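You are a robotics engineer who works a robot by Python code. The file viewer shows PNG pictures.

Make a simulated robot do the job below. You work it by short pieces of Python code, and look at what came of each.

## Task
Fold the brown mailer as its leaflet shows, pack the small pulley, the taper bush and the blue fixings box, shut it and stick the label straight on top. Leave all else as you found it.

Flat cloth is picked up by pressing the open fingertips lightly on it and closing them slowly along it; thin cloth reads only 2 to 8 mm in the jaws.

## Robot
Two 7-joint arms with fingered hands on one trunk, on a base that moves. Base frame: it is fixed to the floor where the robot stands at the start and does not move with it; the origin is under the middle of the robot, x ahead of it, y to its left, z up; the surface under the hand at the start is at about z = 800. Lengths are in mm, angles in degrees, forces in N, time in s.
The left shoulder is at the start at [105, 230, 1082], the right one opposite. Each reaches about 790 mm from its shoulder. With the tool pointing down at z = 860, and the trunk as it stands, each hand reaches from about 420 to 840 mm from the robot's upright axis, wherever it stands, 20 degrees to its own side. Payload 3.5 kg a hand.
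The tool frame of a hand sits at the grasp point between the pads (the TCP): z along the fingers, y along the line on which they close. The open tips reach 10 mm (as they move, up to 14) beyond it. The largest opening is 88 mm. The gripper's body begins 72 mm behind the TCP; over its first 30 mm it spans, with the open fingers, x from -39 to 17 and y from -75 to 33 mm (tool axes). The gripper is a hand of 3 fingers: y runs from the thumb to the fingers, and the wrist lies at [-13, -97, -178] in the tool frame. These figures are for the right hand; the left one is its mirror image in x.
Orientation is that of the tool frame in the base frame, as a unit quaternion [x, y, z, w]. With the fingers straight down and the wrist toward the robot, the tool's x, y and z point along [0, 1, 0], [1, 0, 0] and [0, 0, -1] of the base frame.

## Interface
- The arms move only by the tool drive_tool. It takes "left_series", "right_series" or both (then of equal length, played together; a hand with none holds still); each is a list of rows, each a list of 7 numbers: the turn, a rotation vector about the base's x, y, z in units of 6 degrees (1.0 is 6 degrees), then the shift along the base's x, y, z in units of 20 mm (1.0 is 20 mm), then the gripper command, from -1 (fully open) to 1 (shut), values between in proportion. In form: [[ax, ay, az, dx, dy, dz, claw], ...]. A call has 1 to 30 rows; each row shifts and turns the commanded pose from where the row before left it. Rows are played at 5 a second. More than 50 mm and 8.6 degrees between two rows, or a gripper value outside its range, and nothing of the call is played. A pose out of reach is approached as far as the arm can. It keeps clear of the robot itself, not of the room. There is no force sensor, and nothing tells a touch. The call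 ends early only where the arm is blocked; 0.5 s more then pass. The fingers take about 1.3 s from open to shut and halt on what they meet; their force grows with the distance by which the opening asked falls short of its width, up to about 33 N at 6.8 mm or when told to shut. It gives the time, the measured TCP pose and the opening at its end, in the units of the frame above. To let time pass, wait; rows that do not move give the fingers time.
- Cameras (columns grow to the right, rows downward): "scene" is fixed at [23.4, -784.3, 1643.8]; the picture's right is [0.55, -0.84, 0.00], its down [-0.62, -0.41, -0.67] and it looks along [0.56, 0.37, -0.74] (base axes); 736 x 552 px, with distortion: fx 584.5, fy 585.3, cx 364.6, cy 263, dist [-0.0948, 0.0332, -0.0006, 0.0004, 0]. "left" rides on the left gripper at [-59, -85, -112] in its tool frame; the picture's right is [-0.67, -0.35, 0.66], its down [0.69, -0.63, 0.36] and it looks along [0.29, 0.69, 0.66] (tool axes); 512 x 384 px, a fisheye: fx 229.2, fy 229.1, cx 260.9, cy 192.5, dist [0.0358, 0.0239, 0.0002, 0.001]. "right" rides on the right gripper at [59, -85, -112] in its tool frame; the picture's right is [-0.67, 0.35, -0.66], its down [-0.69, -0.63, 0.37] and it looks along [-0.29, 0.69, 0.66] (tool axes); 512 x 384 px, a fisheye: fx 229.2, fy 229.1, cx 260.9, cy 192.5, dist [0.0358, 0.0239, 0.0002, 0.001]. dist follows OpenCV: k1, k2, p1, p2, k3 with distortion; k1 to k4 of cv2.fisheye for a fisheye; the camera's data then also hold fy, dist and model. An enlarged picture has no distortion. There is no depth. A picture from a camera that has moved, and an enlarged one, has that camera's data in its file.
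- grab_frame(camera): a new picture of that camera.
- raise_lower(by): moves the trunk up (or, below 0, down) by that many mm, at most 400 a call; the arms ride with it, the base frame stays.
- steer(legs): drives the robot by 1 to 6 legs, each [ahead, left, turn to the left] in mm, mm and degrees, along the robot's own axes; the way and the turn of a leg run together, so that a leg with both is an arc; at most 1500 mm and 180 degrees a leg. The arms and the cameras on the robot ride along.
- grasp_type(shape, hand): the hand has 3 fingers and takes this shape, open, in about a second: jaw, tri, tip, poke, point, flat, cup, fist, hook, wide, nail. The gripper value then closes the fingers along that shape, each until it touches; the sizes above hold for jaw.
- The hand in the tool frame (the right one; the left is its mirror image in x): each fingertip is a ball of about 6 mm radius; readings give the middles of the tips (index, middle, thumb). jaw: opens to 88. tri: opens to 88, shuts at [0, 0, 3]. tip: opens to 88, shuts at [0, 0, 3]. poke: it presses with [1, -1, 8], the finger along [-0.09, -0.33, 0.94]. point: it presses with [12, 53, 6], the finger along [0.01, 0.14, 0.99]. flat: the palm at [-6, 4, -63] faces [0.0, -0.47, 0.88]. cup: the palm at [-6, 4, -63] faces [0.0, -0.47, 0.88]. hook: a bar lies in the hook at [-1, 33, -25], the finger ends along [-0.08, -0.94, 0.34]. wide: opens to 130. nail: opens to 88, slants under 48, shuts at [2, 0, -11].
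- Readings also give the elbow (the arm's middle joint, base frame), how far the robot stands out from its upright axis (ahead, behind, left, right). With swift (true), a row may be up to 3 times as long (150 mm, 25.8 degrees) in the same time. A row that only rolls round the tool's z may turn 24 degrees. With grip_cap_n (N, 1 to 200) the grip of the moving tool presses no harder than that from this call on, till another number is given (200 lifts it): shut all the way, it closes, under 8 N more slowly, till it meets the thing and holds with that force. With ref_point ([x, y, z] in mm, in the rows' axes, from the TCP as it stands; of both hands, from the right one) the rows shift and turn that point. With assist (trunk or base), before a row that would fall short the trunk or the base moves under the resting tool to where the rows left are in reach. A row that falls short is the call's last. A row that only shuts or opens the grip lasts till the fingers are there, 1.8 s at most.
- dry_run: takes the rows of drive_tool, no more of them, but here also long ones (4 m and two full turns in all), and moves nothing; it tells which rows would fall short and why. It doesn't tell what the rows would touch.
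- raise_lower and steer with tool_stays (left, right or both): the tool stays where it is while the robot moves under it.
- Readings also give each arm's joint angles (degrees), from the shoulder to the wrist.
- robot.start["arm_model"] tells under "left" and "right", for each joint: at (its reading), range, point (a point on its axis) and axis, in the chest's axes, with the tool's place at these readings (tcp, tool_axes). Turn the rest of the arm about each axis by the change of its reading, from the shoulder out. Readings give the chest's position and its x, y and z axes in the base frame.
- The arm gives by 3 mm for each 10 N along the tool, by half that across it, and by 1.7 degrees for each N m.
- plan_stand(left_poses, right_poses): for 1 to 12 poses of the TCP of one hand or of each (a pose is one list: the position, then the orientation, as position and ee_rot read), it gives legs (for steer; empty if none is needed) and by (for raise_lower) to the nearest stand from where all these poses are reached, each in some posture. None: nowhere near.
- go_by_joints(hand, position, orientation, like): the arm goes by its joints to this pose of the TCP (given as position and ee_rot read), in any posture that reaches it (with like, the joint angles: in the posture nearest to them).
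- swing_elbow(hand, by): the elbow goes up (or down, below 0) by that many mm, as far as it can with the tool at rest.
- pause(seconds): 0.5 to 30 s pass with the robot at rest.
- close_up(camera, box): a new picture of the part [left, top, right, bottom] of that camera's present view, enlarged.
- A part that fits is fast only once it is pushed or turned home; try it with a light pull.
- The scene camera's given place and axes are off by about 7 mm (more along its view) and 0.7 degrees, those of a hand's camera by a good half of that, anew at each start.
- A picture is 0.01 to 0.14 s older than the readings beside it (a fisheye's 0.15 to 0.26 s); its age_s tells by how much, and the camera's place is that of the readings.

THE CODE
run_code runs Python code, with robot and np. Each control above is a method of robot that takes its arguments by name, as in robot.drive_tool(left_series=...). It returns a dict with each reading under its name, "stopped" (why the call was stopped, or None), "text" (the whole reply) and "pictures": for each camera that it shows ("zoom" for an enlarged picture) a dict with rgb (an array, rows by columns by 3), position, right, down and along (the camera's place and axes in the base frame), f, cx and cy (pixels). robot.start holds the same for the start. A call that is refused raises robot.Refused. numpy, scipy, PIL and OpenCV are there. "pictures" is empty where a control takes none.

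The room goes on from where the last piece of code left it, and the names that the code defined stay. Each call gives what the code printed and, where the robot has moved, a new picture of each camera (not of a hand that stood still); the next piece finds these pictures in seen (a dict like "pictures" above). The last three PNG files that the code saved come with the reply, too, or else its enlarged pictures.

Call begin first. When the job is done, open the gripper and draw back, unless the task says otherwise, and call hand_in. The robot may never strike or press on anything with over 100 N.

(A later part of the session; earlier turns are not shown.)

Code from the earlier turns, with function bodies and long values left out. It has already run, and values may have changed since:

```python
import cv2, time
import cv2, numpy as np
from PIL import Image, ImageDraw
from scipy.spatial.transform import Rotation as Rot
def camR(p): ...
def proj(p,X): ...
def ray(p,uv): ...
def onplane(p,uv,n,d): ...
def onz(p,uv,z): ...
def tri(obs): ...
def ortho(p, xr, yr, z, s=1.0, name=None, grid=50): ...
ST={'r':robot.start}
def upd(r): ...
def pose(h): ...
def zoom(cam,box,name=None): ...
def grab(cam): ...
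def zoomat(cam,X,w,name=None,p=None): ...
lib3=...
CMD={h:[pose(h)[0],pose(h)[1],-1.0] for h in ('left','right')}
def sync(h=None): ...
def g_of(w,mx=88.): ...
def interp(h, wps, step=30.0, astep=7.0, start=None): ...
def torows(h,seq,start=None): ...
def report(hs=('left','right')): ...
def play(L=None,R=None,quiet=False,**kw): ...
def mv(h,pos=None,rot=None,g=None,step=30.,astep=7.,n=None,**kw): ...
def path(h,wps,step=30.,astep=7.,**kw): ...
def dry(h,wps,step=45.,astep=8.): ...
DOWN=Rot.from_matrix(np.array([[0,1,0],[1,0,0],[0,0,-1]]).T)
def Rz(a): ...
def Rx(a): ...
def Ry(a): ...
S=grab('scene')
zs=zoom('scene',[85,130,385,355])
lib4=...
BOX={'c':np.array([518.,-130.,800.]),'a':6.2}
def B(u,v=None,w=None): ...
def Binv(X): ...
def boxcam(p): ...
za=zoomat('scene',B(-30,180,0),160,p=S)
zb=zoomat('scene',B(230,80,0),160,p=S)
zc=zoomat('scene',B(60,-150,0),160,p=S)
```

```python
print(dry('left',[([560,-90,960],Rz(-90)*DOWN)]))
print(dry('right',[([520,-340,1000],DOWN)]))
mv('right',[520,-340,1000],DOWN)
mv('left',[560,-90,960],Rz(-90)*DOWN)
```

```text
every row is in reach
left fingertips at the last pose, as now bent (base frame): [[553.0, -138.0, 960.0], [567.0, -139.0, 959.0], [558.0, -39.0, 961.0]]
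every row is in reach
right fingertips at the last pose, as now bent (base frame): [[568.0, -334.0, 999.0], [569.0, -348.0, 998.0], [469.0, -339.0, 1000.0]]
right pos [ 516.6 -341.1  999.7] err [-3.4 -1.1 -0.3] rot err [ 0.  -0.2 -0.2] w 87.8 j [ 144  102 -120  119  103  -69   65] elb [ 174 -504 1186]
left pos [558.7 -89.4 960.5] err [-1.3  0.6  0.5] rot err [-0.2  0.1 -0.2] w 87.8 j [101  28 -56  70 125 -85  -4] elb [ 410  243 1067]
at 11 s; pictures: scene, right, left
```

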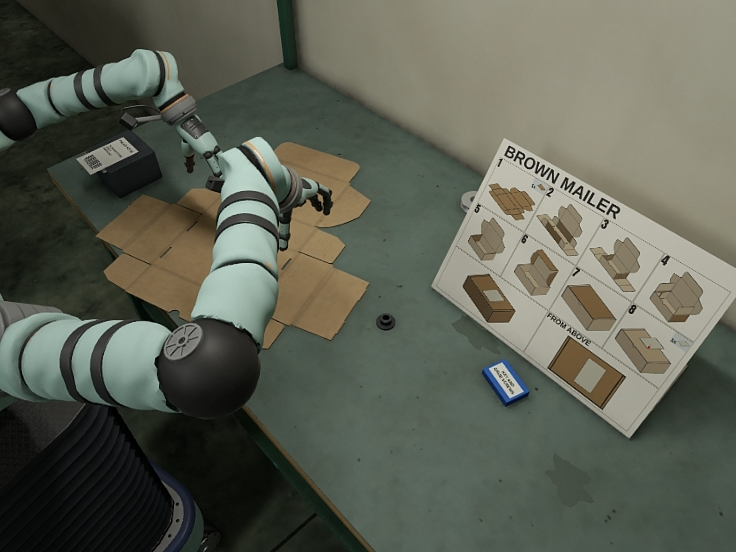

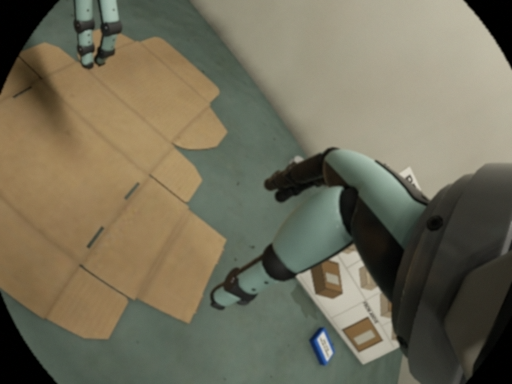

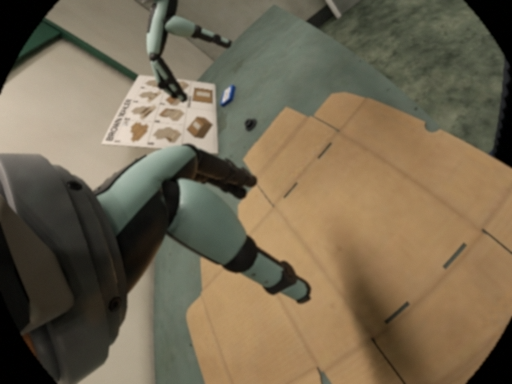

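```python
mv('left',[560,-90,1010],Rx(-28)*Rz(-90)*DOWN)
def toolcam(p,h):
    # camera expressed in frame: X=-tool z, Y=-tool y, Z= +-tool x
    P,R=pose(h); M=R.as_matrix(); A=np.array([-M[:,2],-M[:,1],np.cross(M[:,2],M[:,1])])
    q=dict(p); q['position']=A@(np.array(p['position'])-P)
    for k in ('right','down','along'): q[k]=A@p[k]
    return q
def side(name=None,s=2.2,w=150):
    P,R=pose('right'); z=zoomat('left',P+R.apply([0,0,-40]),w)
    ortho(toolcam(z,'right'),(-30,130),(-90,110),0,s,'t.png',20)
    return np.array(Image.open('t.png'))
Lp=grab('left'); ortho(toolcam(Lp,'right'),(-40,330),(-120,300),0,2,'a.png',20)
ims=[side()]
for shape,gs in (('jaw',[0.3,1]),('nail',[-1,g_of(48),g_of(24),1]),('point',[-1]),('poke',[-1])):
    if shape!='jaw': upd(robot.grasp_type(shape=shape,hand='right')); CMD['right'][2]=-1
    for g in gs:
        mv('right',g=g,n=1,quiet=True); upd(robot.pause(seconds=0.5)); ims.append(side()); print(shape,g,ST['r']['right_width'],ST['r']['right_fingertips'])
Image.fromarray(np.vstack([np.hstack(ims[i:i+3]) for i in (0,3,6)])).save('b.png')
import os; os.remove('t.png')
```

```text
left pos [ 558.3  -87.9 1010.9] err [-1.7  2.1  0.9] rot err [-0.1 -0.1  0. ] w 87.8 j [ 87  32 -40  80 125 -69 -16] elb [ 402  289 1012]
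jaw 0.3 28.6 [[5.1, 21.1, 3.2], [-9.7, 21.8, 3.2], [0.5, -22.5, 3.9]]
jaw 1 0.0 [[5.2, -2.7, 2.6], [-9.3, 0.2, 2.0], [-1.3, 2.3, -0.2]]
nail -1 77.9 [[0.5, 48.5, 2.4], [-7.7, -3.6, -39.3], [-0.2, -50.0, 1.5]]
nail -0.09090909090909083 47.9 [[-0.5, 30.0, -10.8], [-6.9, -3.3, -39.6], [0.0, -29.6, -11.1]]
nail 0.4545454545454546 24.6 [[1.6, 19.0, -10.9], [-6.9, -3.3, -39.6], [2.0, -18.7, -12.7]]
nail 1 0.2 [[3.7, 1.9, -10.6], [-7.1, -3.5, -43.9], [2.1, -5.0, -11.7]]
point -1 0.2 [[11.4, 53.5, 0.0], [-7.5, -6.3, -47.6], [15.0, 26.1, -22.4]]
poke -1 0.2 [[2.0, 1.1, 3.0], [-7.4, -2.7, -39.0], [5.4, -2.8, -34.1]]
at 32 s; pictures: scene, right, left, a.png, b.png
```

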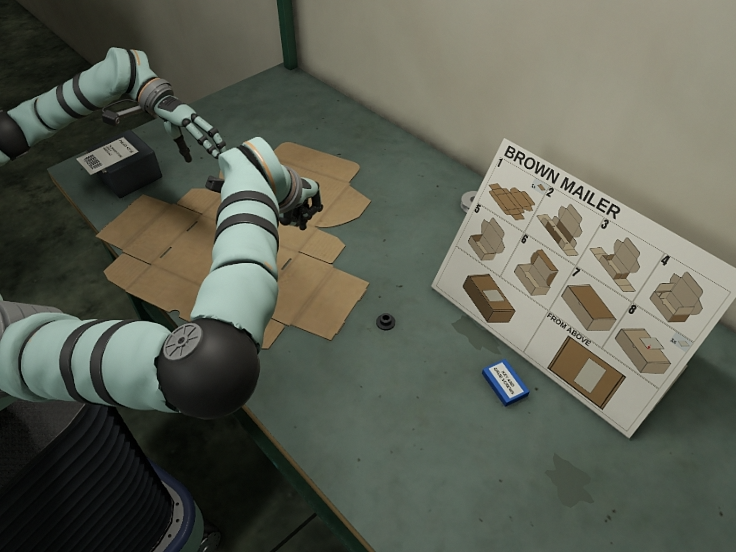

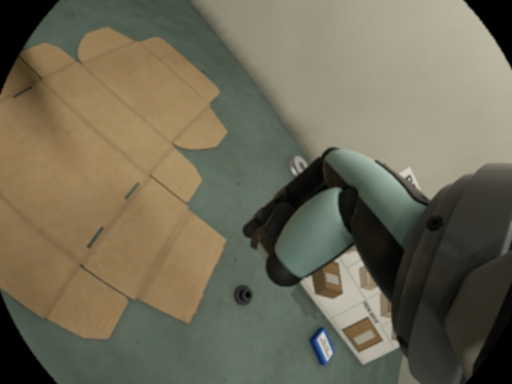

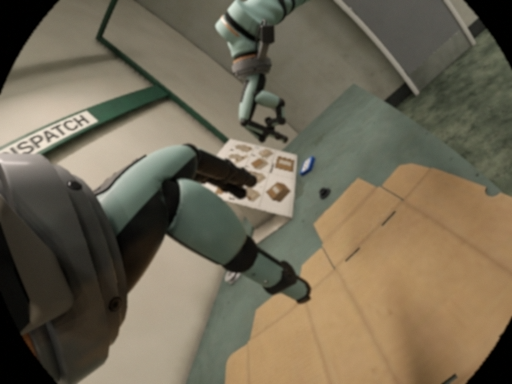

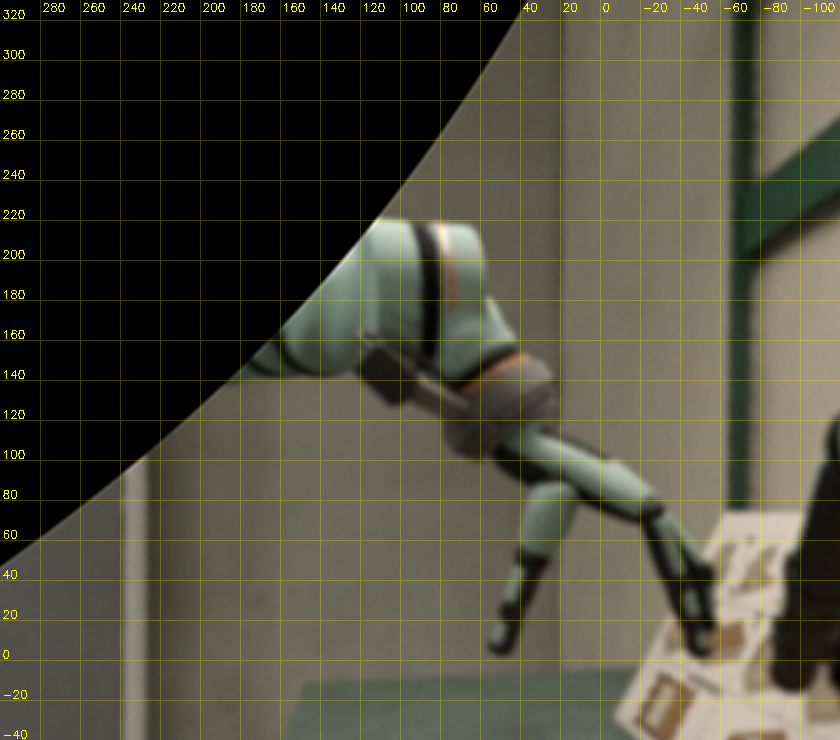

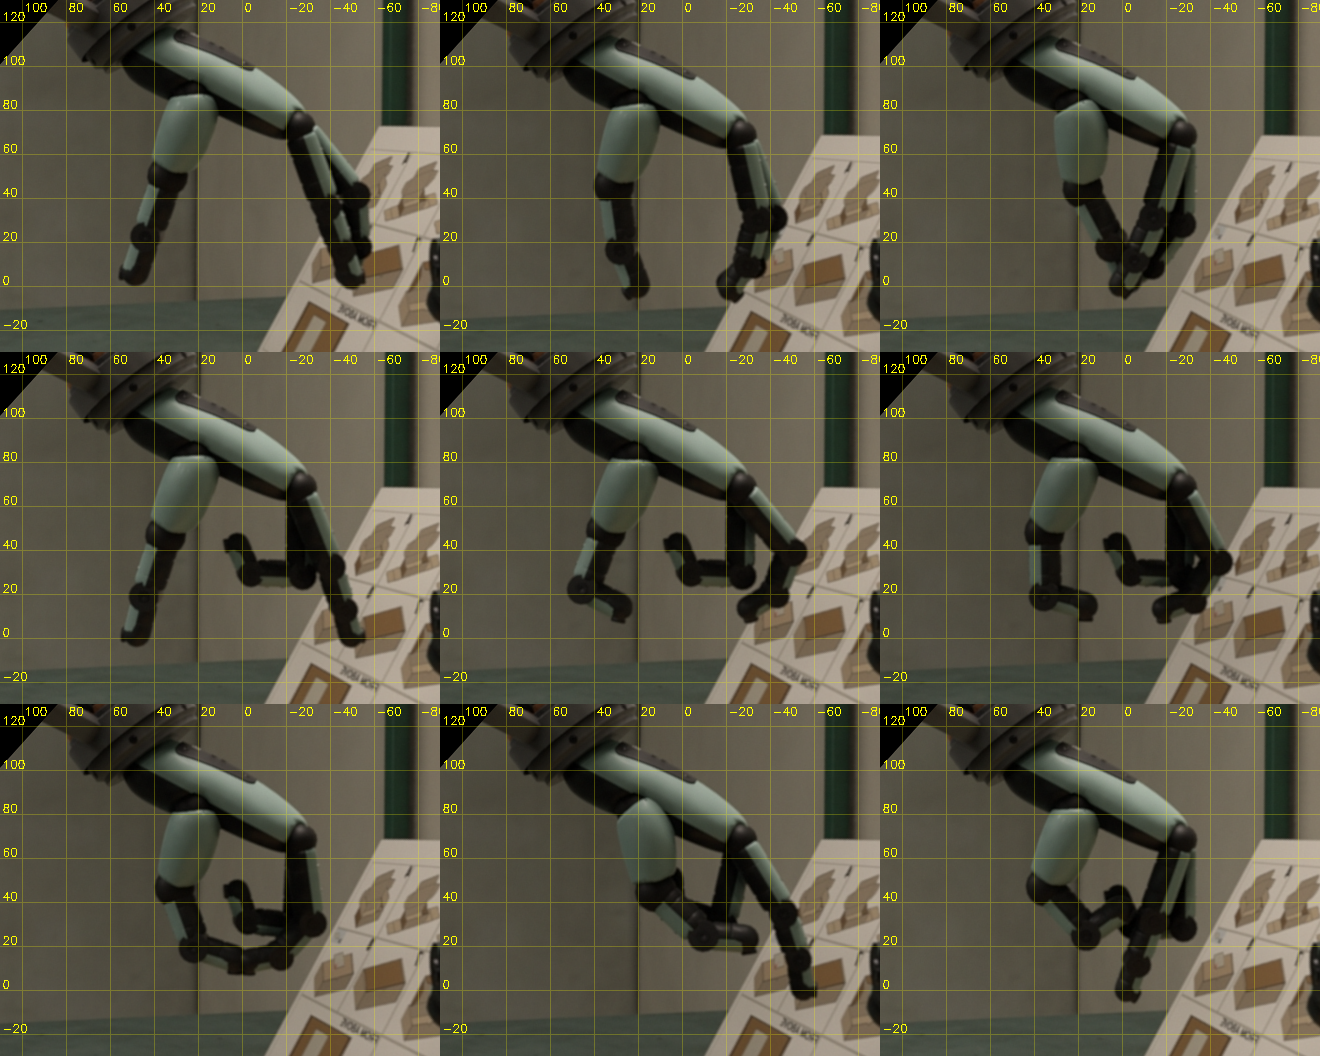

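```python
def shape(h,s):
    upd(robot.grasp_type(shape=s,hand=h)); CMD[h][2]=-1.0
shape('right','nail'); mv('right',g=g_of(48),n=1,quiet=True); upd(robot.pause(seconds=0.5))
P,R=pose('right'); z=zoomat('left',P+R.apply([0,0,-15]),80)
ortho(toolcam(z,'right'),(-15,55),(-60,60),0,8,'a.png',10)
ims=[]
for s,gs in (('flat',[-1]),('cup',[-1]),('hook',[-1]),('wide',[-1]),('tip',[g_of(20)]),('fist',[-1])):
    shape('right',s)
    for g in gs:
        mv('right',g=g,n=1,quiet=True); upd(robot.pause(seconds=0.5)); ims.append(side(w=170)); print(s,g,ST['r']['right_width'],ST['r']['right_fingertips'])
Image.fromarray(np.vstack([np.hstack(ims[i:i+3]) for i in (0,3)])).save('b.png')
shape('right','jaw')
mv('right',[520,-340,1000],Rz(90)*DOWN); upd(robot.pause(seconds=0.5))
P,R=pose('right'); z=zoomat('left',P+R.apply([0,0,-80]),200)
q=dict(z); q['position']=np.array([[0,0,1],[1,0,0],[0,1,0]])@(z['position']-P)
for k in ('right','down','along'): q[k]=np.array([[0,0,1],[1,0,0],[0,1,0]])@z[k]
ortho(q,(-30,260),(-120,120),20,3,'c.png',20); os.remove('t.png')
```

```text
flat -1 0.0 [[9.7, 81.5, -21.2], [-8.5, 89.5, -16.1], [34.7, 47.6, -39.5]]
cup -1 59.9 [[15.9, 81.5, -23.0], [-8.0, 92.7, -19.7], [45.0, 34.5, -28.9]]
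hook -1 40.0 [[6.5, 27.8, -13.8], [-9.0, 31.6, -8.5], [40.1, 40.9, -34.9]]
wide -1 129.7 [[4.8, 69.9, -12.5], [-9.5, 71.3, -11.6], [1.4, -70.4, -13.7]]
tip 0.5454545454545454 20.8 [[0.7, 16.2, 2.9], [-7.7, -3.4, -39.2], [-0.1, -17.1, 2.4]]
fist -1 80.7 [[4.9, -4.9, -48.9], [-7.5, -6.2, -48.0], [15.9, 14.4, -15.7]]
right pos [ 519.5 -338.2 1002.7] err [-0.5  1.8  2.7] rot err [ 0.3 -0.2 -0.3] w 82.5 j [  77   84  -40   83  165 -115  -26] elb [ 261 -494 1089]
at 54 s; pictures: scene, right, a.png, b.png, c.png
```

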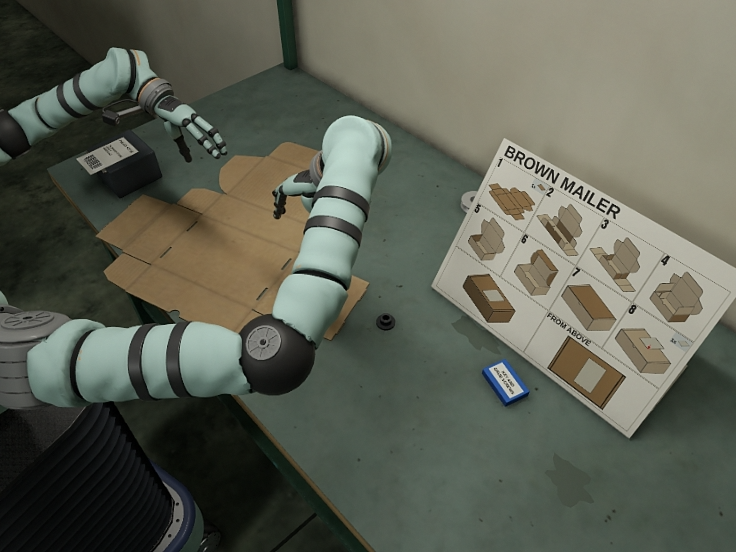

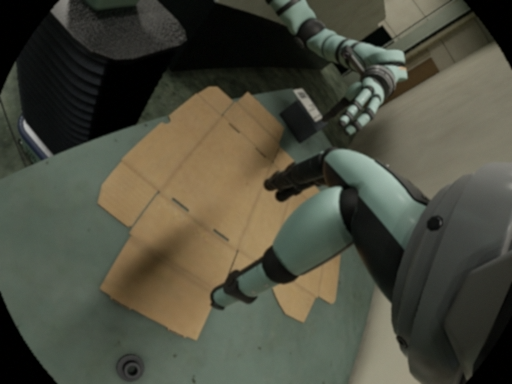

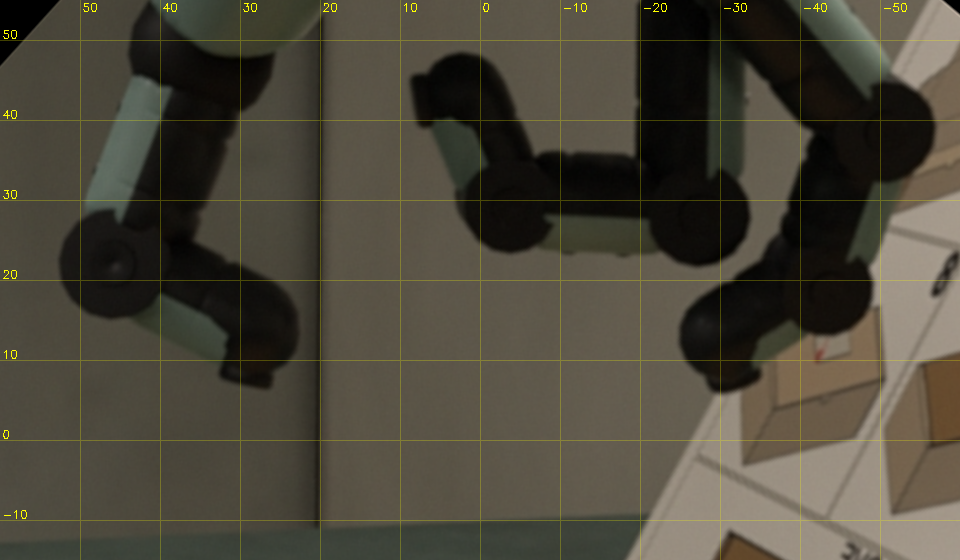

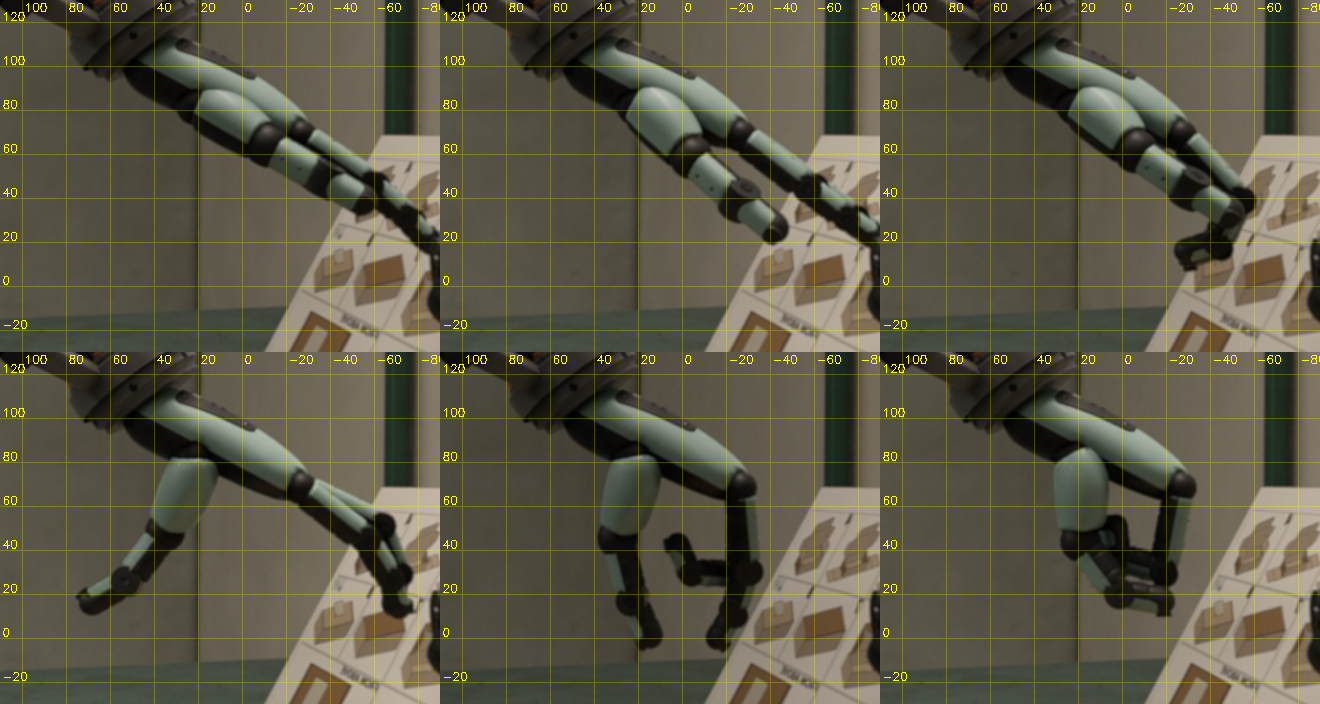

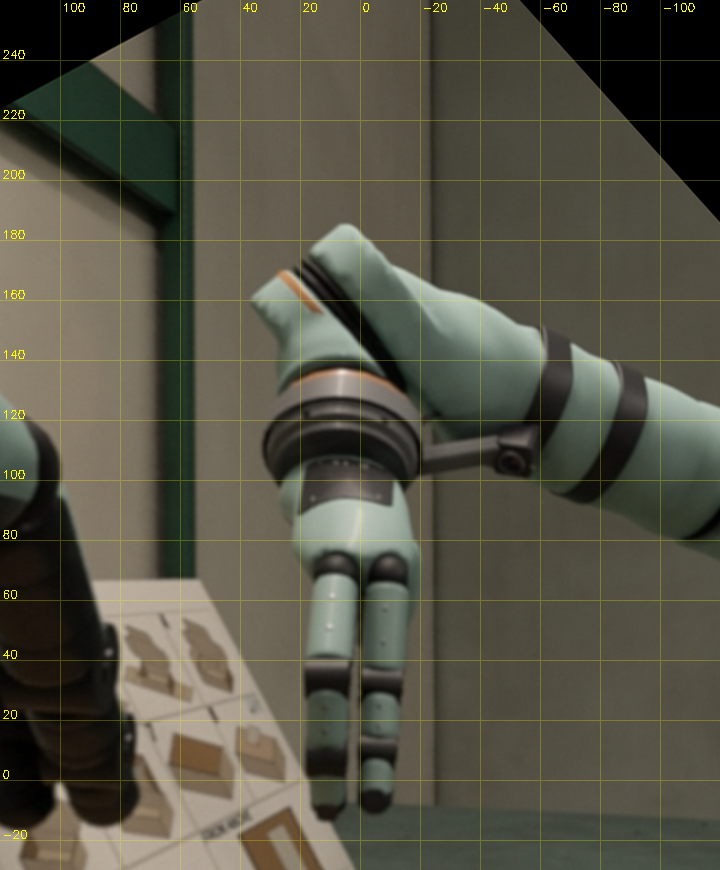

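```python
FE=[(41.5,115.5),(-41.5,115.5),(41.5,-115.5),(-41.5,-115.5),(-150,0),(-137,-193),(-137,193),(137,193),(137,-193),(73,279),(73,-279),(-73,-279),(-73,279),(278,177),(278,-177),(309,108),(309,-108),(78,199),(78,-199),(157,115),(157,-115),(372,97),(372,-97)]
VIEWS=[]
def collect(cam):
    upd(robot.pause(seconds=0.6)); p=grab(cam); H,W=p['rgb'].shape[:2]; out=[]
    for i,(u,v) in enumerate(FE):
        X=B(u,v,2); uv=proj(p,X)[0]; d=np.linalg.norm(X-p['position'])
        if not(15<uv[0]<W-15 and 15<uv[1]<H-15): continue
        vv=(X-p['position'])/d
        if vv@p['along']<0.5 or vv[2]>-0.35: continue
        w=max(50,min(130,70*p['f']/d))
        out.append((i,zoomat(cam,X,w,p=p)))
    VIEWS.append((cam,p,out)); print(cam,len(out))
t0=time.time()
collect('right'); collect('left')
mv('left',[520,100,1000],Rz(-45)*DOWN,quiet=True); collect('left')
mv('right',[480,-300,900],Rz(45)*DOWN,quiet=True); collect('right')
mv('right',[450,-250,900],DOWN,quiet=True); collect('right')
mv('right',[600,-300,1000],Rz(20)*Ry(15)*DOWN,quiet=True); collect('right')
mv('right',[420,-560,960],Rz(20)*DOWN,quiet=True); collect('right')
print(time.time()-t0); report()
```

```text
right 23
left 12
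left 23
right 19
right 18
right 18
right 11
267.34466075897217
left pos [ 515.7   98.3 1001.2] err [-4.3 -1.7  1.2] rot err [-0.  -0.3 -0.1] w 87.8 j [ 99  69 -58 115 112 -80  50] elb [ 334  432 1118]
right pos [ 419.4 -560.5  960.6] err [-0.6 -0.5  0.6] rot err [ 0.1 -0.3 -0.4] w 82.4 j [ 70 129 -74  96 161 -56 -34] elb [  64 -504 1192]
at 70 s; pictures: scene, right, left, 258_zoom.png, 259_zoom.png, 260_zoom.png
```

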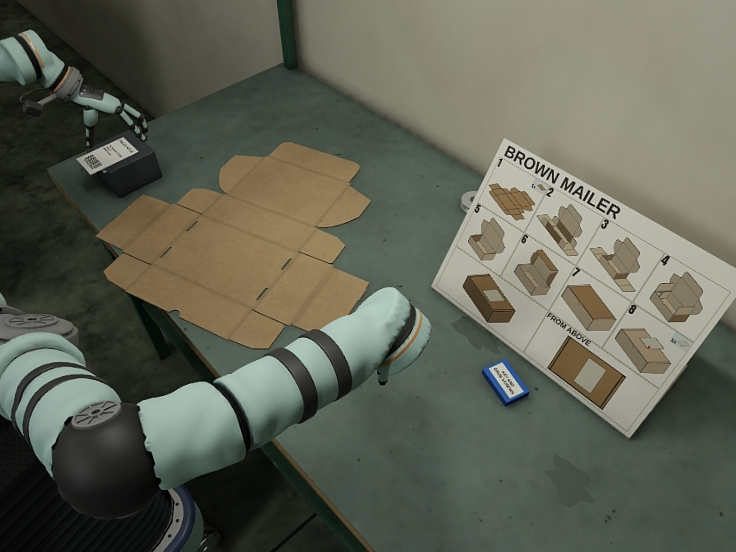

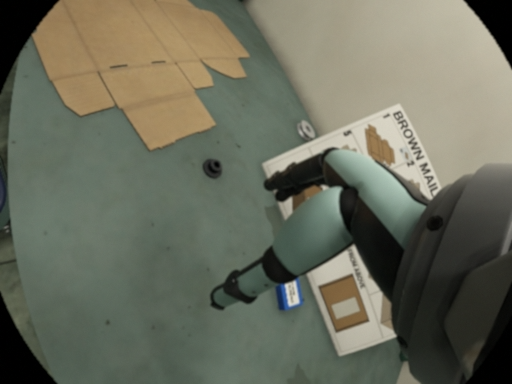

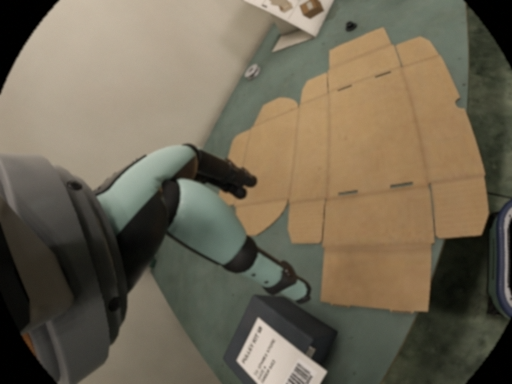

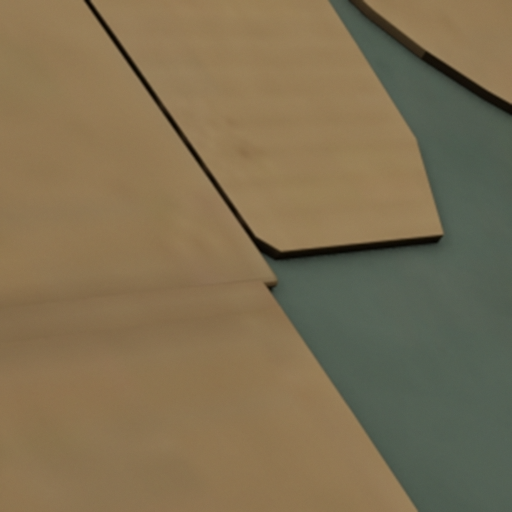

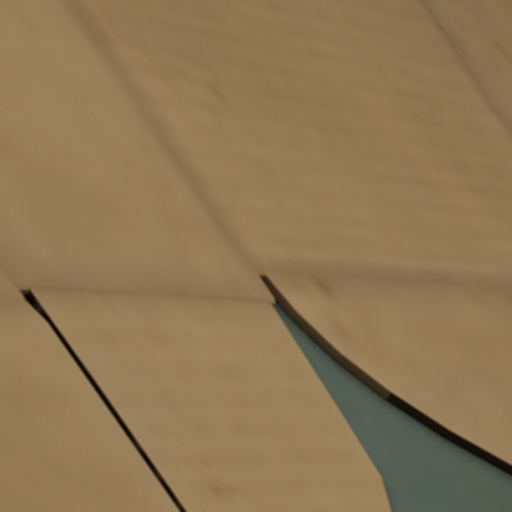

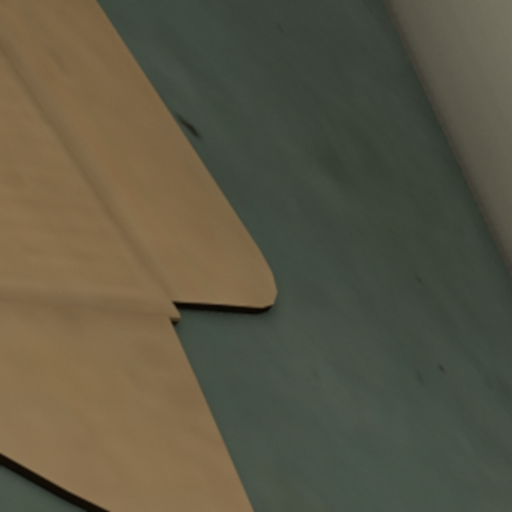

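```python
mv('left',[480,20,900],Rz(-45)*DOWN,quiet=True); collect('left')
mv('left',[450,0,900],DOWN,quiet=True); collect('left')
mv('left',[620,30,920],Rz(-80)*DOWN,quiet=True); collect('left')
mv('left',[600,50,1020],Rz(-20)*Ry(15)*DOWN,quiet=True); collect('left')
upd(robot.swing_elbow(hand='right',by=-200)); collect('scene'); report()
```

```text
left 20
left 19
left 21
left 18
scene 23
left pos [ 598.5   50.4 1021.5] err [-1.5  0.4  1.5] rot err [ 0.3 -0.  -0.2] w 87.8 j [120  47 -77  78 124 -97  69] elb [ 386  307 1174]
right pos [ 418.4 -561.4  959.6] err [-1.6 -1.4 -0.4] rot err [ 0.1 -0.5 -0.4] w 82.4 j [ 167  139 -128   94  127  -97    2] elb [  74 -522 1027]
at 85 s; pictures: scene, left, 375_zoom.png, 376_zoom.png, 377_zoom.png
```

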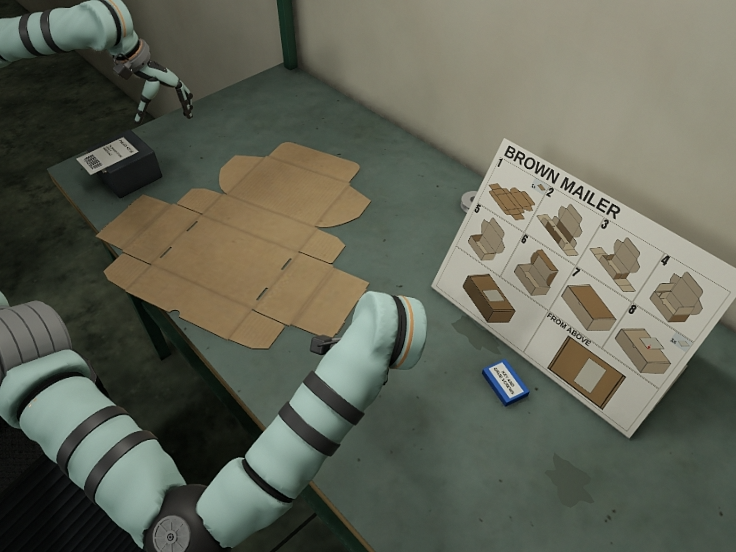

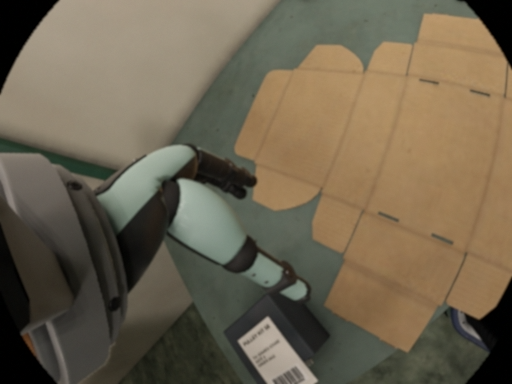

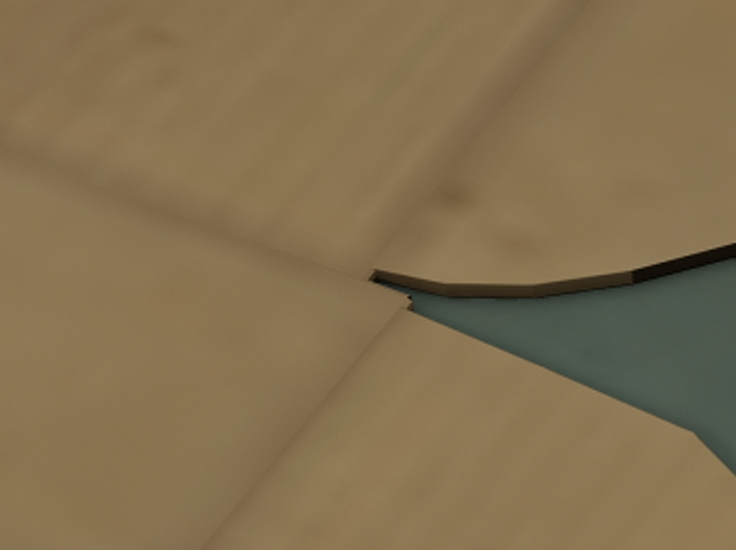

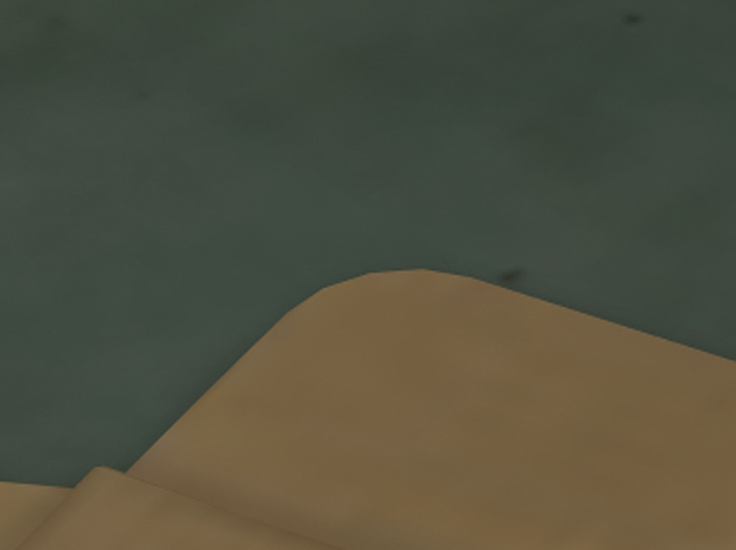

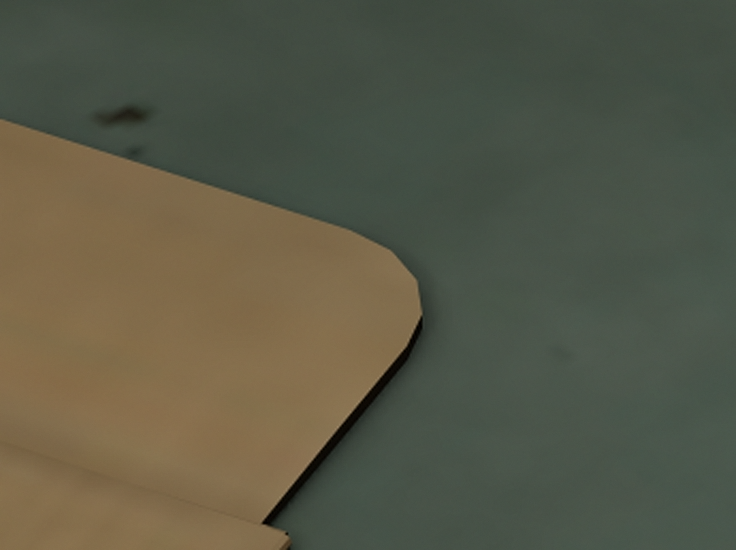

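```python
from scipy.optimize import least_squares
def brown(im):
    f=im.astype(np.float32); d=f[...,0]-f[...,2]
    hi=np.percentile(d,90); return np.clip((d/max(hi,20)-0.35)/0.3,0,1).astype(np.float32)
s=5.
ref={i:z for i,z in VIEWS[-1][2]}
OBS=[]
for vi,(cam,p,out) in enumerate(VIEWS):
    for i,z in out:
        u,v=FE[i]
        T=brown(ortho(boxcam(ref[i]),(u-21,u+21),(v-21,v+21),2,s,grid=0))
        I=brown(ortho(boxcam(z),(u-36,u+36),(v-36,v+36),2,s,grid=0))
        m=cv2.matchTemplate(I,T,cv2.TM_CCOEFF_NORMED); _,sc,_,(c,r)=cv2.minMaxLoc(m)
        du=15-r/s; dv=15-c/s
        if sc>0.85: OBS.append((vi,i,z,ray(z,proj(z,B(u+du,v+dv,2)))[0]@camR(z).T,sc,du,dv))
print(len(OBS))
cams=['left','right','scene']
def corr(z,d):
    M=camR(z); return np.array(z['position'])+d[:3]@M, Rot.from_rotvec(np.radians(d[3:6])).as_matrix().T@M
def res(x,full=False):
    D=x[:18].reshape(3,6); X=x[18:18+3*len(FE)].reshape(-1,3); E=x[18+3*len(FE):].reshape(-1,6); out=[]
    for vi,i,z,rc,sc,du,dv in OBS:
        o,M=corr(z,D[cams.index(VIEWS[vi][0])]+E[vi]); q=M@(X[i]-o); d=np.linalg.norm(q)
        out.append((q/d-rc)*d/0.5)
    out=np.array(out)
    if full: return out*0.5
    return np.r_[out.ravel(),(D/np.array([[3,3,3,.4,.4,.4]]*2+[[5,5,8,.7,.7,.7]])).ravel(),(E/np.array([.5,.5,.5,.1,.1,.1])).ravel(),(X[:,2]-X[:,2].mean())/0.7]
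x0=np.r_[np.zeros(18),np.array([B(u,v,2) for u,v in FE]).ravel(),np.zeros(6*len(VIEWS))]
sol=least_squares(res,x0,loss='soft_l1',max_nfev=30)
D=sol.x[:18].reshape(3,6); X=sol.x[18:18+3*len(FE)].reshape(-1,3); E=sol.x[18+3*len(FE):].reshape(-1,6)
np.set_printoptions(suppress=True,precision=2,linewidth=160)
print(D); print(E); print(np.c_[np.array(FE),Binv(X)]); e=np.linalg.norm(res(sol.x,True),axis=1); print(np.percentile(e,[50,90,99]))
Image.fromarray(np.zeros((8,8,3),np.uint8)).save('a.png')
```

```text
194
[[ 2.88  4.71 -4.74  0.18 -0.27  0.32]
 [ 0.42  1.84 -3.96 -0.08 -0.38  0.38]
 [-3.36 10.31  0.91  0.39  0.01  0.69]]
[[ 0.07  0.42  0.14 -0.03 -0.01  0.02]
 [-0.1   0.18  0.01 -0.03 -0.02  0.  ]
 [ 0.14 -0.23 -0.17  0.04 -0.   -0.  ]
 [-0.55 -0.32 -1.46  0.08 -0.08 -0.02]
 [ 0.15 -0.06  0.62  0.    0.01  0.01]
 [ 0.1   0.14  0.   -0.06  0.03 -0.03]
 [ 0.08 -0.09 -0.12  0.01  0.02  0.04]
 [-0.76  0.    0.99 -0.01 -0.04  0.07]
 [-0.06  0.23  0.12 -0.07 -0.02  0.  ]
 [ 0.75 -0.01 -0.31  0.05  0.08 -0.01]
 [ 0.08 -0.09 -0.26  0.03  0.01 -0.04]
 [-0.03  0.05  0.    0.01  0.    0.01]]
[[  41.5   115.5    44.06  120.45    0.62]
 [ -41.5   115.5   -39.27  121.06    0.62]
 [  41.5  -115.5    40.27 -112.61    0.6 ]
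 [ -41.5  -115.5   -42.83 -112.07    0.63]
 [-150.      0.   -149.96    5.      0.77]
 [-137.   -193.   -139.45 -189.34    0.72]
 [-137.    193.   -134.05  200.03    0.72]
 [ 137.    193.    141.12  198.24    0.81]
 [ 137.   -193.    134.6  -191.29    0.82]
 [  73.    279.     78.4   285.85    0.72]
 [  73.   -279.     69.18 -276.81    0.73]
 [ -73.   -279.    -81.98 -275.89    0.79]
 [ -73.    279.    -68.11  286.86    0.74]
 [ 278.    177.    283.    180.96    0.72]
 [ 278.   -177.    276.04 -176.52    0.88]
 [ 309.    108.    313.32  111.15    0.44]
 [ 309.   -108.    308.56 -107.18    0.64]
 [  78.    199.     82.19  204.72    0.74]
 [  78.   -199.     75.47 -196.94    0.68]
 [ 157.    115.    160.66  119.48    0.27]
 [ 157.   -115.    156.32 -112.76    0.27]
 [ 372.     97.    375.87   99.17    0.8 ]
 [ 372.    -97.    371.98  -96.74    0.85]]
[0.1  0.26 6.33]
at 85 s; pictures: a.png
```

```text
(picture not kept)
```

```python
CAL={c:D[i].copy() for i,c in enumerate(cams)}
lib5=r'''
def fix(p,cam):
    if p.get('fixed'): return p
    q=dict(p); d=CAL[cam]; M=camR(p); q['position']=np.array(p['position'])+d[:3]@M
    M2=Rot.from_rotvec(np.radians(d[3:6])).as_matrix().T@M
    q['right'],q['down'],q['along']=M2; q['fixed']=True; q['cam']=cam; return q
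def zoom(cam,box,name=None):
    r=robot.close_up(camera=cam, box=[float(b) for b in box]); z=fix(r['pictures']['zoom'],cam)
    if name: Image.fromarray(z['rgb']).save(name)
    return z
def grab(cam): return fix(robot.grab_frame(camera=cam)['pictures'][cam],cam)
def shape(h,s):
    upd(robot.grasp_type(shape=s,hand=h)); CMD[h][2]=-1.0
def wait(t=0.5): upd(robot.pause(seconds=t))
def tips(h):
    P,R=pose(h); return P+R.apply(np.array(ST['r'][h+'_fingertips']))
'''
open('lib5.py','w').write('import numpy as np\nCAL='+repr({k:[round(float(a),3) for a in v] for k,v in CAL.items()})+'\nCAL={k:np.array(v) for k,v in CAL.items()}\n'+lib5); exec(open('lib5.py').read())
c=X[:4].mean(0); dv=(X[0]+X[1]-X[2]-X[3]); BOX['c']=np.array([c[0],c[1],798.2]); BOX['a']=float(np.degrees(np.arctan2(-dv[0],dv[1]))); print(BOX)
# rectify the leaflet's top view
zl=zoom('scene',[530,310,650,420]); zl2=zoom('scene',[425,130,736,440])
src=np.float32([[274,21],[717,260],[499,542],[148,275]]); 
Xs=onz(zl2,src[[2,3]],798.2); print('leaflet bottom corners',Xs)
Hm=cv2.getPerspectiveTransform(src,np.float32([[0,0],[1200,0],[1200,850],[0,850]]))
Image.fromarray(cv2.warpPerspective(zl2['rgb'],Hm,(1200,850),flags=cv2.INTER_CUBIC)).save('a.png')
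mv('right',[450,-380,980],Rz(30)*DOWN,quiet=True)
mv('left',[520,120,1000],Rz(-30)*DOWN,quiet=True)
r=upd(robot.steer(legs=[[0,-150,5]])); print(r['stopped'],r['robot x, y, heading'],r['stands out']); sync(); report()
```

```text
{'c': array([ 518.1 , -125.76,  798.2 ]), 'a': 5.297458431513336}
leaflet bottom corners [[ 567.33 -911.35  798.2 ]
 [ 673.42 -502.27  798.2 ]]
None [5.6, -152.5, 4.8] [584.0, 234.0, 499.0, 598.0]
left pos [ 514.9   10.1 1000.2] err [0. 0. 0.] rot err [0. 0. 0.] w 87.8 j [106  73 -69 118 105 -77  66] elb [ 287  311 1155]
right pos [ 484.6 -493.2  980.6] err [0. 0. 0.] rot err [0. 0. 0.] w 82.5 j [ 146  122 -123  120  124  -69   13] elb [ 147 -673 1127]
at 90 s; pictures: scene, right, left, a.png
```

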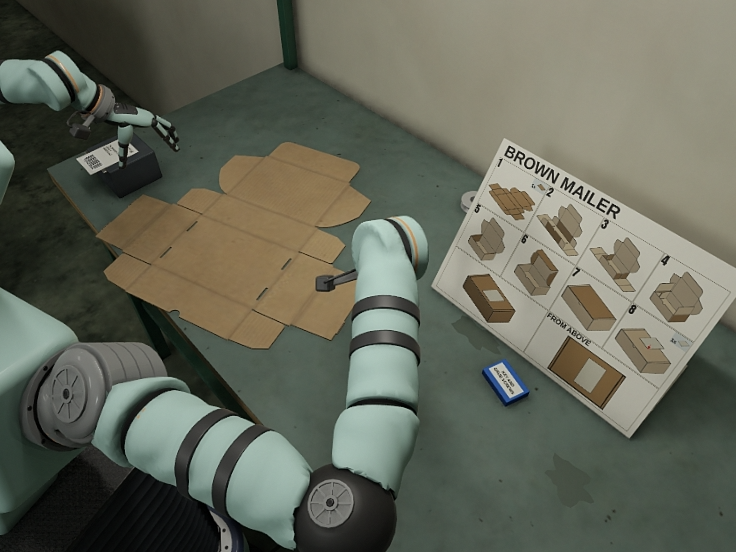

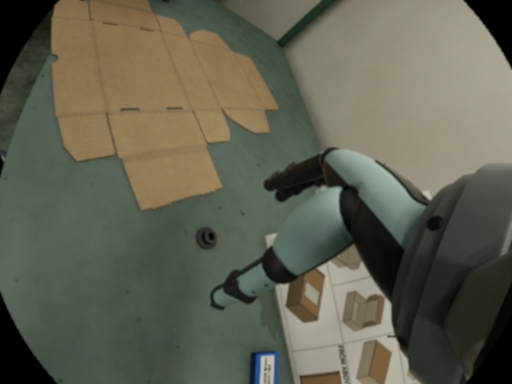

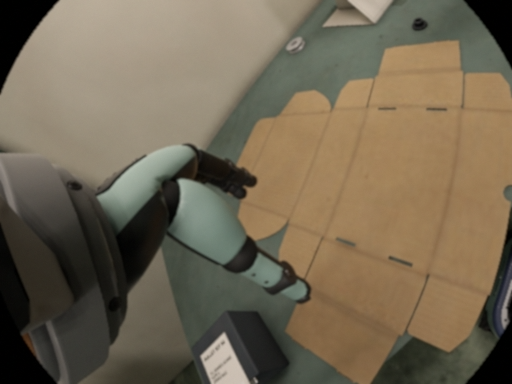

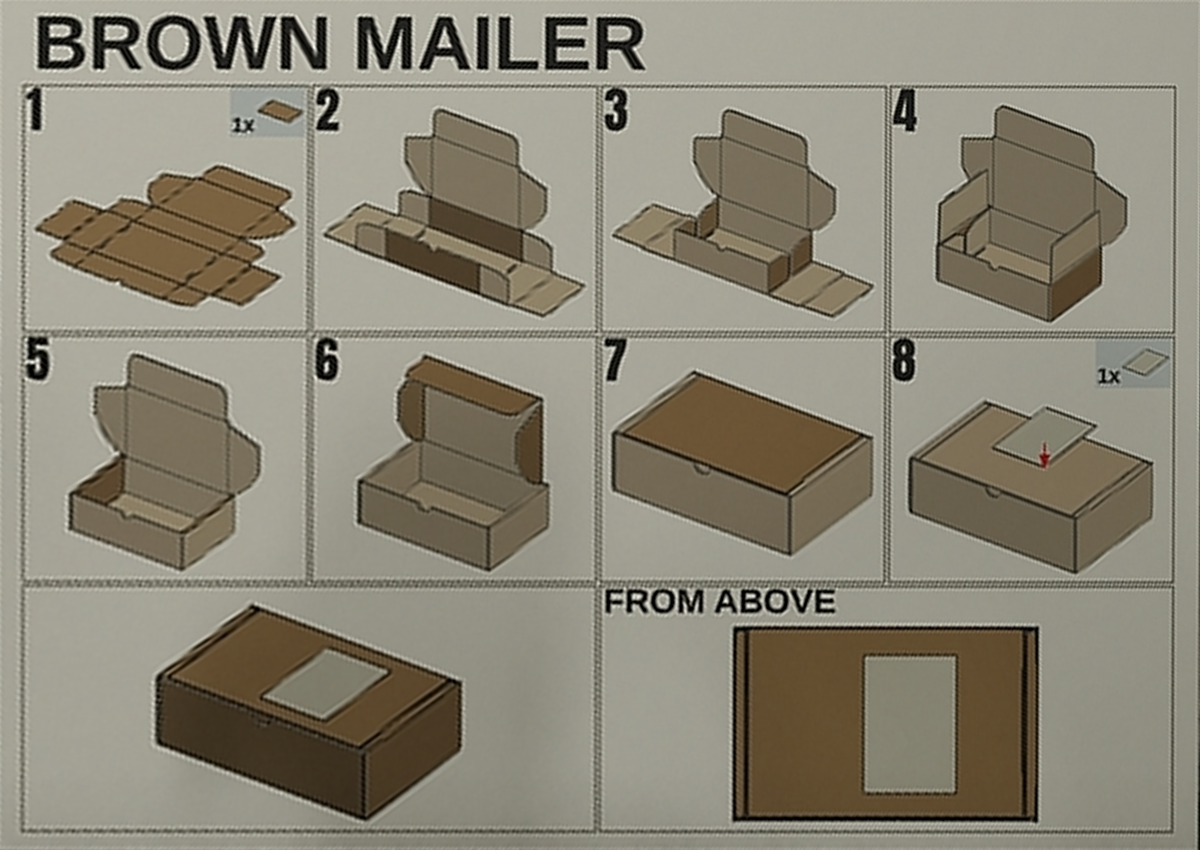

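```python
lib6=r'''
TH=2.5
U0,V0,HW,VE,VO,VR,VI,UL,VD,UT=79.2,123.6,157.4,120.6,201.3,207.8,282.,312.3,111.,384.
ANG={k:0. for k in 'F K FL FR KL KR OL OR RL RR IL IR LID DL DR T'.split()}
def hinge(pt,ax,a):
    R=Rot.from_rotvec(np.radians(a)*np.array(ax,float)).as_matrix(); T=np.eye(4); T[:3,:3]=R; pt=np.array(pt,float); T[:3,3]=pt-R@pt; return T
def frames(A):
    z=TH/2; T={'base':np.eye(4)}
    T['F']=hinge([-U0,0,z],[0,1,0],A['F']); T['K']=hinge([U0,0,z],[0,-1,0],A['K'])
    T['LID']=T['K']@hinge([HW,0,z],[0,-1,0],A['LID']); T['T']=T['LID']@hinge([UL,0,z],[0,-1,0],A['T'])
    for s,n in ((1,'L'),(-1,'R')):
        T['F'+n]=T['F']@hinge([0,s*VE,z],[s,0,0],A['F'+n]); T['K'+n]=T['K']@hinge([0,s*VE,z],[s,0,0],A['K'+n])
        T['O'+n]=hinge([0,s*V0,z],[s,0,0],A['O'+n]); T['R'+n]=T['O'+n]@hinge([0,s*VO,z],[s,0,0],A['R'+n]); T['I'+n]=T['R'+n]@hinge([0,s*VR,z],[s,0,0],A['I'+n])
        T['D'+n]=T['LID']@hinge([0,s*VD,z],[s,0,0],A['D'+n])
    return T
POLY={'base':[(-U0,-V0),(U0,-V0),(U0,V0),(-U0,V0)],'F':[(-U0,-VE),(-HW,-VE),(-HW,-10),(-148,-5),(-148,5),(-HW,10),(-HW,VE),(-U0,VE)],'K':[(U0,-VE),(HW,-VE),(HW,VE),(U0,VE)],
 'LID':[(HW,-VD),(UL,-VD),(UL,VD),(HW,VD)],'T':[(UL,-106),(362,-106),(377,-100),(UT,-84),(UT,84),(377,100),(362,106),(UL,106)]}
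for s,n in ((1,'L'),(-1,'R')):
    e=[(83,VE),(154.5,VE),(151.5,170),(138.5,195),(87,195),(83,191)]
    POLY['F'+n]=[(-a,s*b) for a,b in e]; POLY['K'+n]=[(a,s*b) for a,b in e]
    POLY['O'+n]=[(-80.7,s*V0),(80.7,s*V0),(80.7,s*VO),(-80.7,s*VO)]; POLY['R'+n]=[(-76.5,s*VO),(76.5,s*VO),(76.5,s*VR),(-76.5,s*VR)]
    POLY['I'+n]=[(a,s*b) for a,b in [(-76.5,VR),(76.5,VR),(73.5,VI),(57,VI),(56,VI+3),(28,VI+3),(27,VI),(-27,VI),(-28,VI+3),(-56,VI+3),(-57,VI),(-73.5,VI)]]
    POLY['D'+n]=[(a,s*b) for a,b in [(159.5,VD),(305.5,VD),(281,178.6),(224,178.6),(204,167),(188,156),(176,145),(167,134),(161.5,122)]]
SLOTS=[[(a*25.3,s*114),(a*58.5,s*114),(a*58.5,s*119),(a*25.3,s*119)] for a in (1,-1) for s in (1,-1)]
def ppt(k,u,v,A=None,w=TH/2):
    return (frames(A or ANG)[k]@np.array([u,v,w,1.]))[:3]
def wire(A=None,keys=None):
    T=frames(A or ANG); out=[]
    for k,P in list(POLY.items())+[('base',s) for s in SLOTS]:
        if keys and k not in keys: continue
        P=np.array(P+[P[0]],float); Q=np.vstack([np.linspace(P[i],P[i+1],8) for i in range(len(P)-1)])
        out.append((k,B((T[k]@np.c_[Q,np.full(len(Q),TH if k=='base' else TH/2),np.ones(len(Q))].T).T[:,:3])))
    return out
def over(p,name=None,A=None,keys=None,sc=1.,pts=None):
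    im=cv2.resize(p['rgb'],None,fx=sc,fy=sc,interpolation=cv2.INTER_CUBIC)
    for k,X in wire(A,keys):
        ok=((X-p['position'])@p['along'])>20
        if ok.sum()<2: continue
        uv=(proj(p,X[ok])+0.5)*sc-0.5
        if np.abs(uv).max()<2e4: cv2.polylines(im,[np.round(uv*16).astype(np.int32)],False,(0,255,255) if k=='base' else (255,60,255),1,cv2.LINE_AA,4)
    if pts is not None:
        for uv in proj(p,pts): cv2.circle(im,tuple(int(a) for a in np.round((uv+0.5)*sc-0.5)),3,(255,255,0),1)
    if name: Image.fromarray(im).save(name)
    return im
def Q(yaw,pitch=0.,roll=0.):
    # fingers' side (tool y) toward box azimuth yaw; pitch>0 swings the tool z toward that azimuth
    return Rz(BOX['a']+yaw)*Ry(-pitch)*Rx(roll)*DOWN
'''
open('lib6.py','w').write(lib6); exec(lib6)
over(zoomat('scene',B(80,0,0),330),'a.png'); over(zoomat('left',B(-20,40,0),200),'b.png',sc=1.5); over(zoomat('right',B(0,-170,0),160),'c.png',sc=1.5);
```

```text
at 90 s; pictures: a.png, b.png, c.png
```

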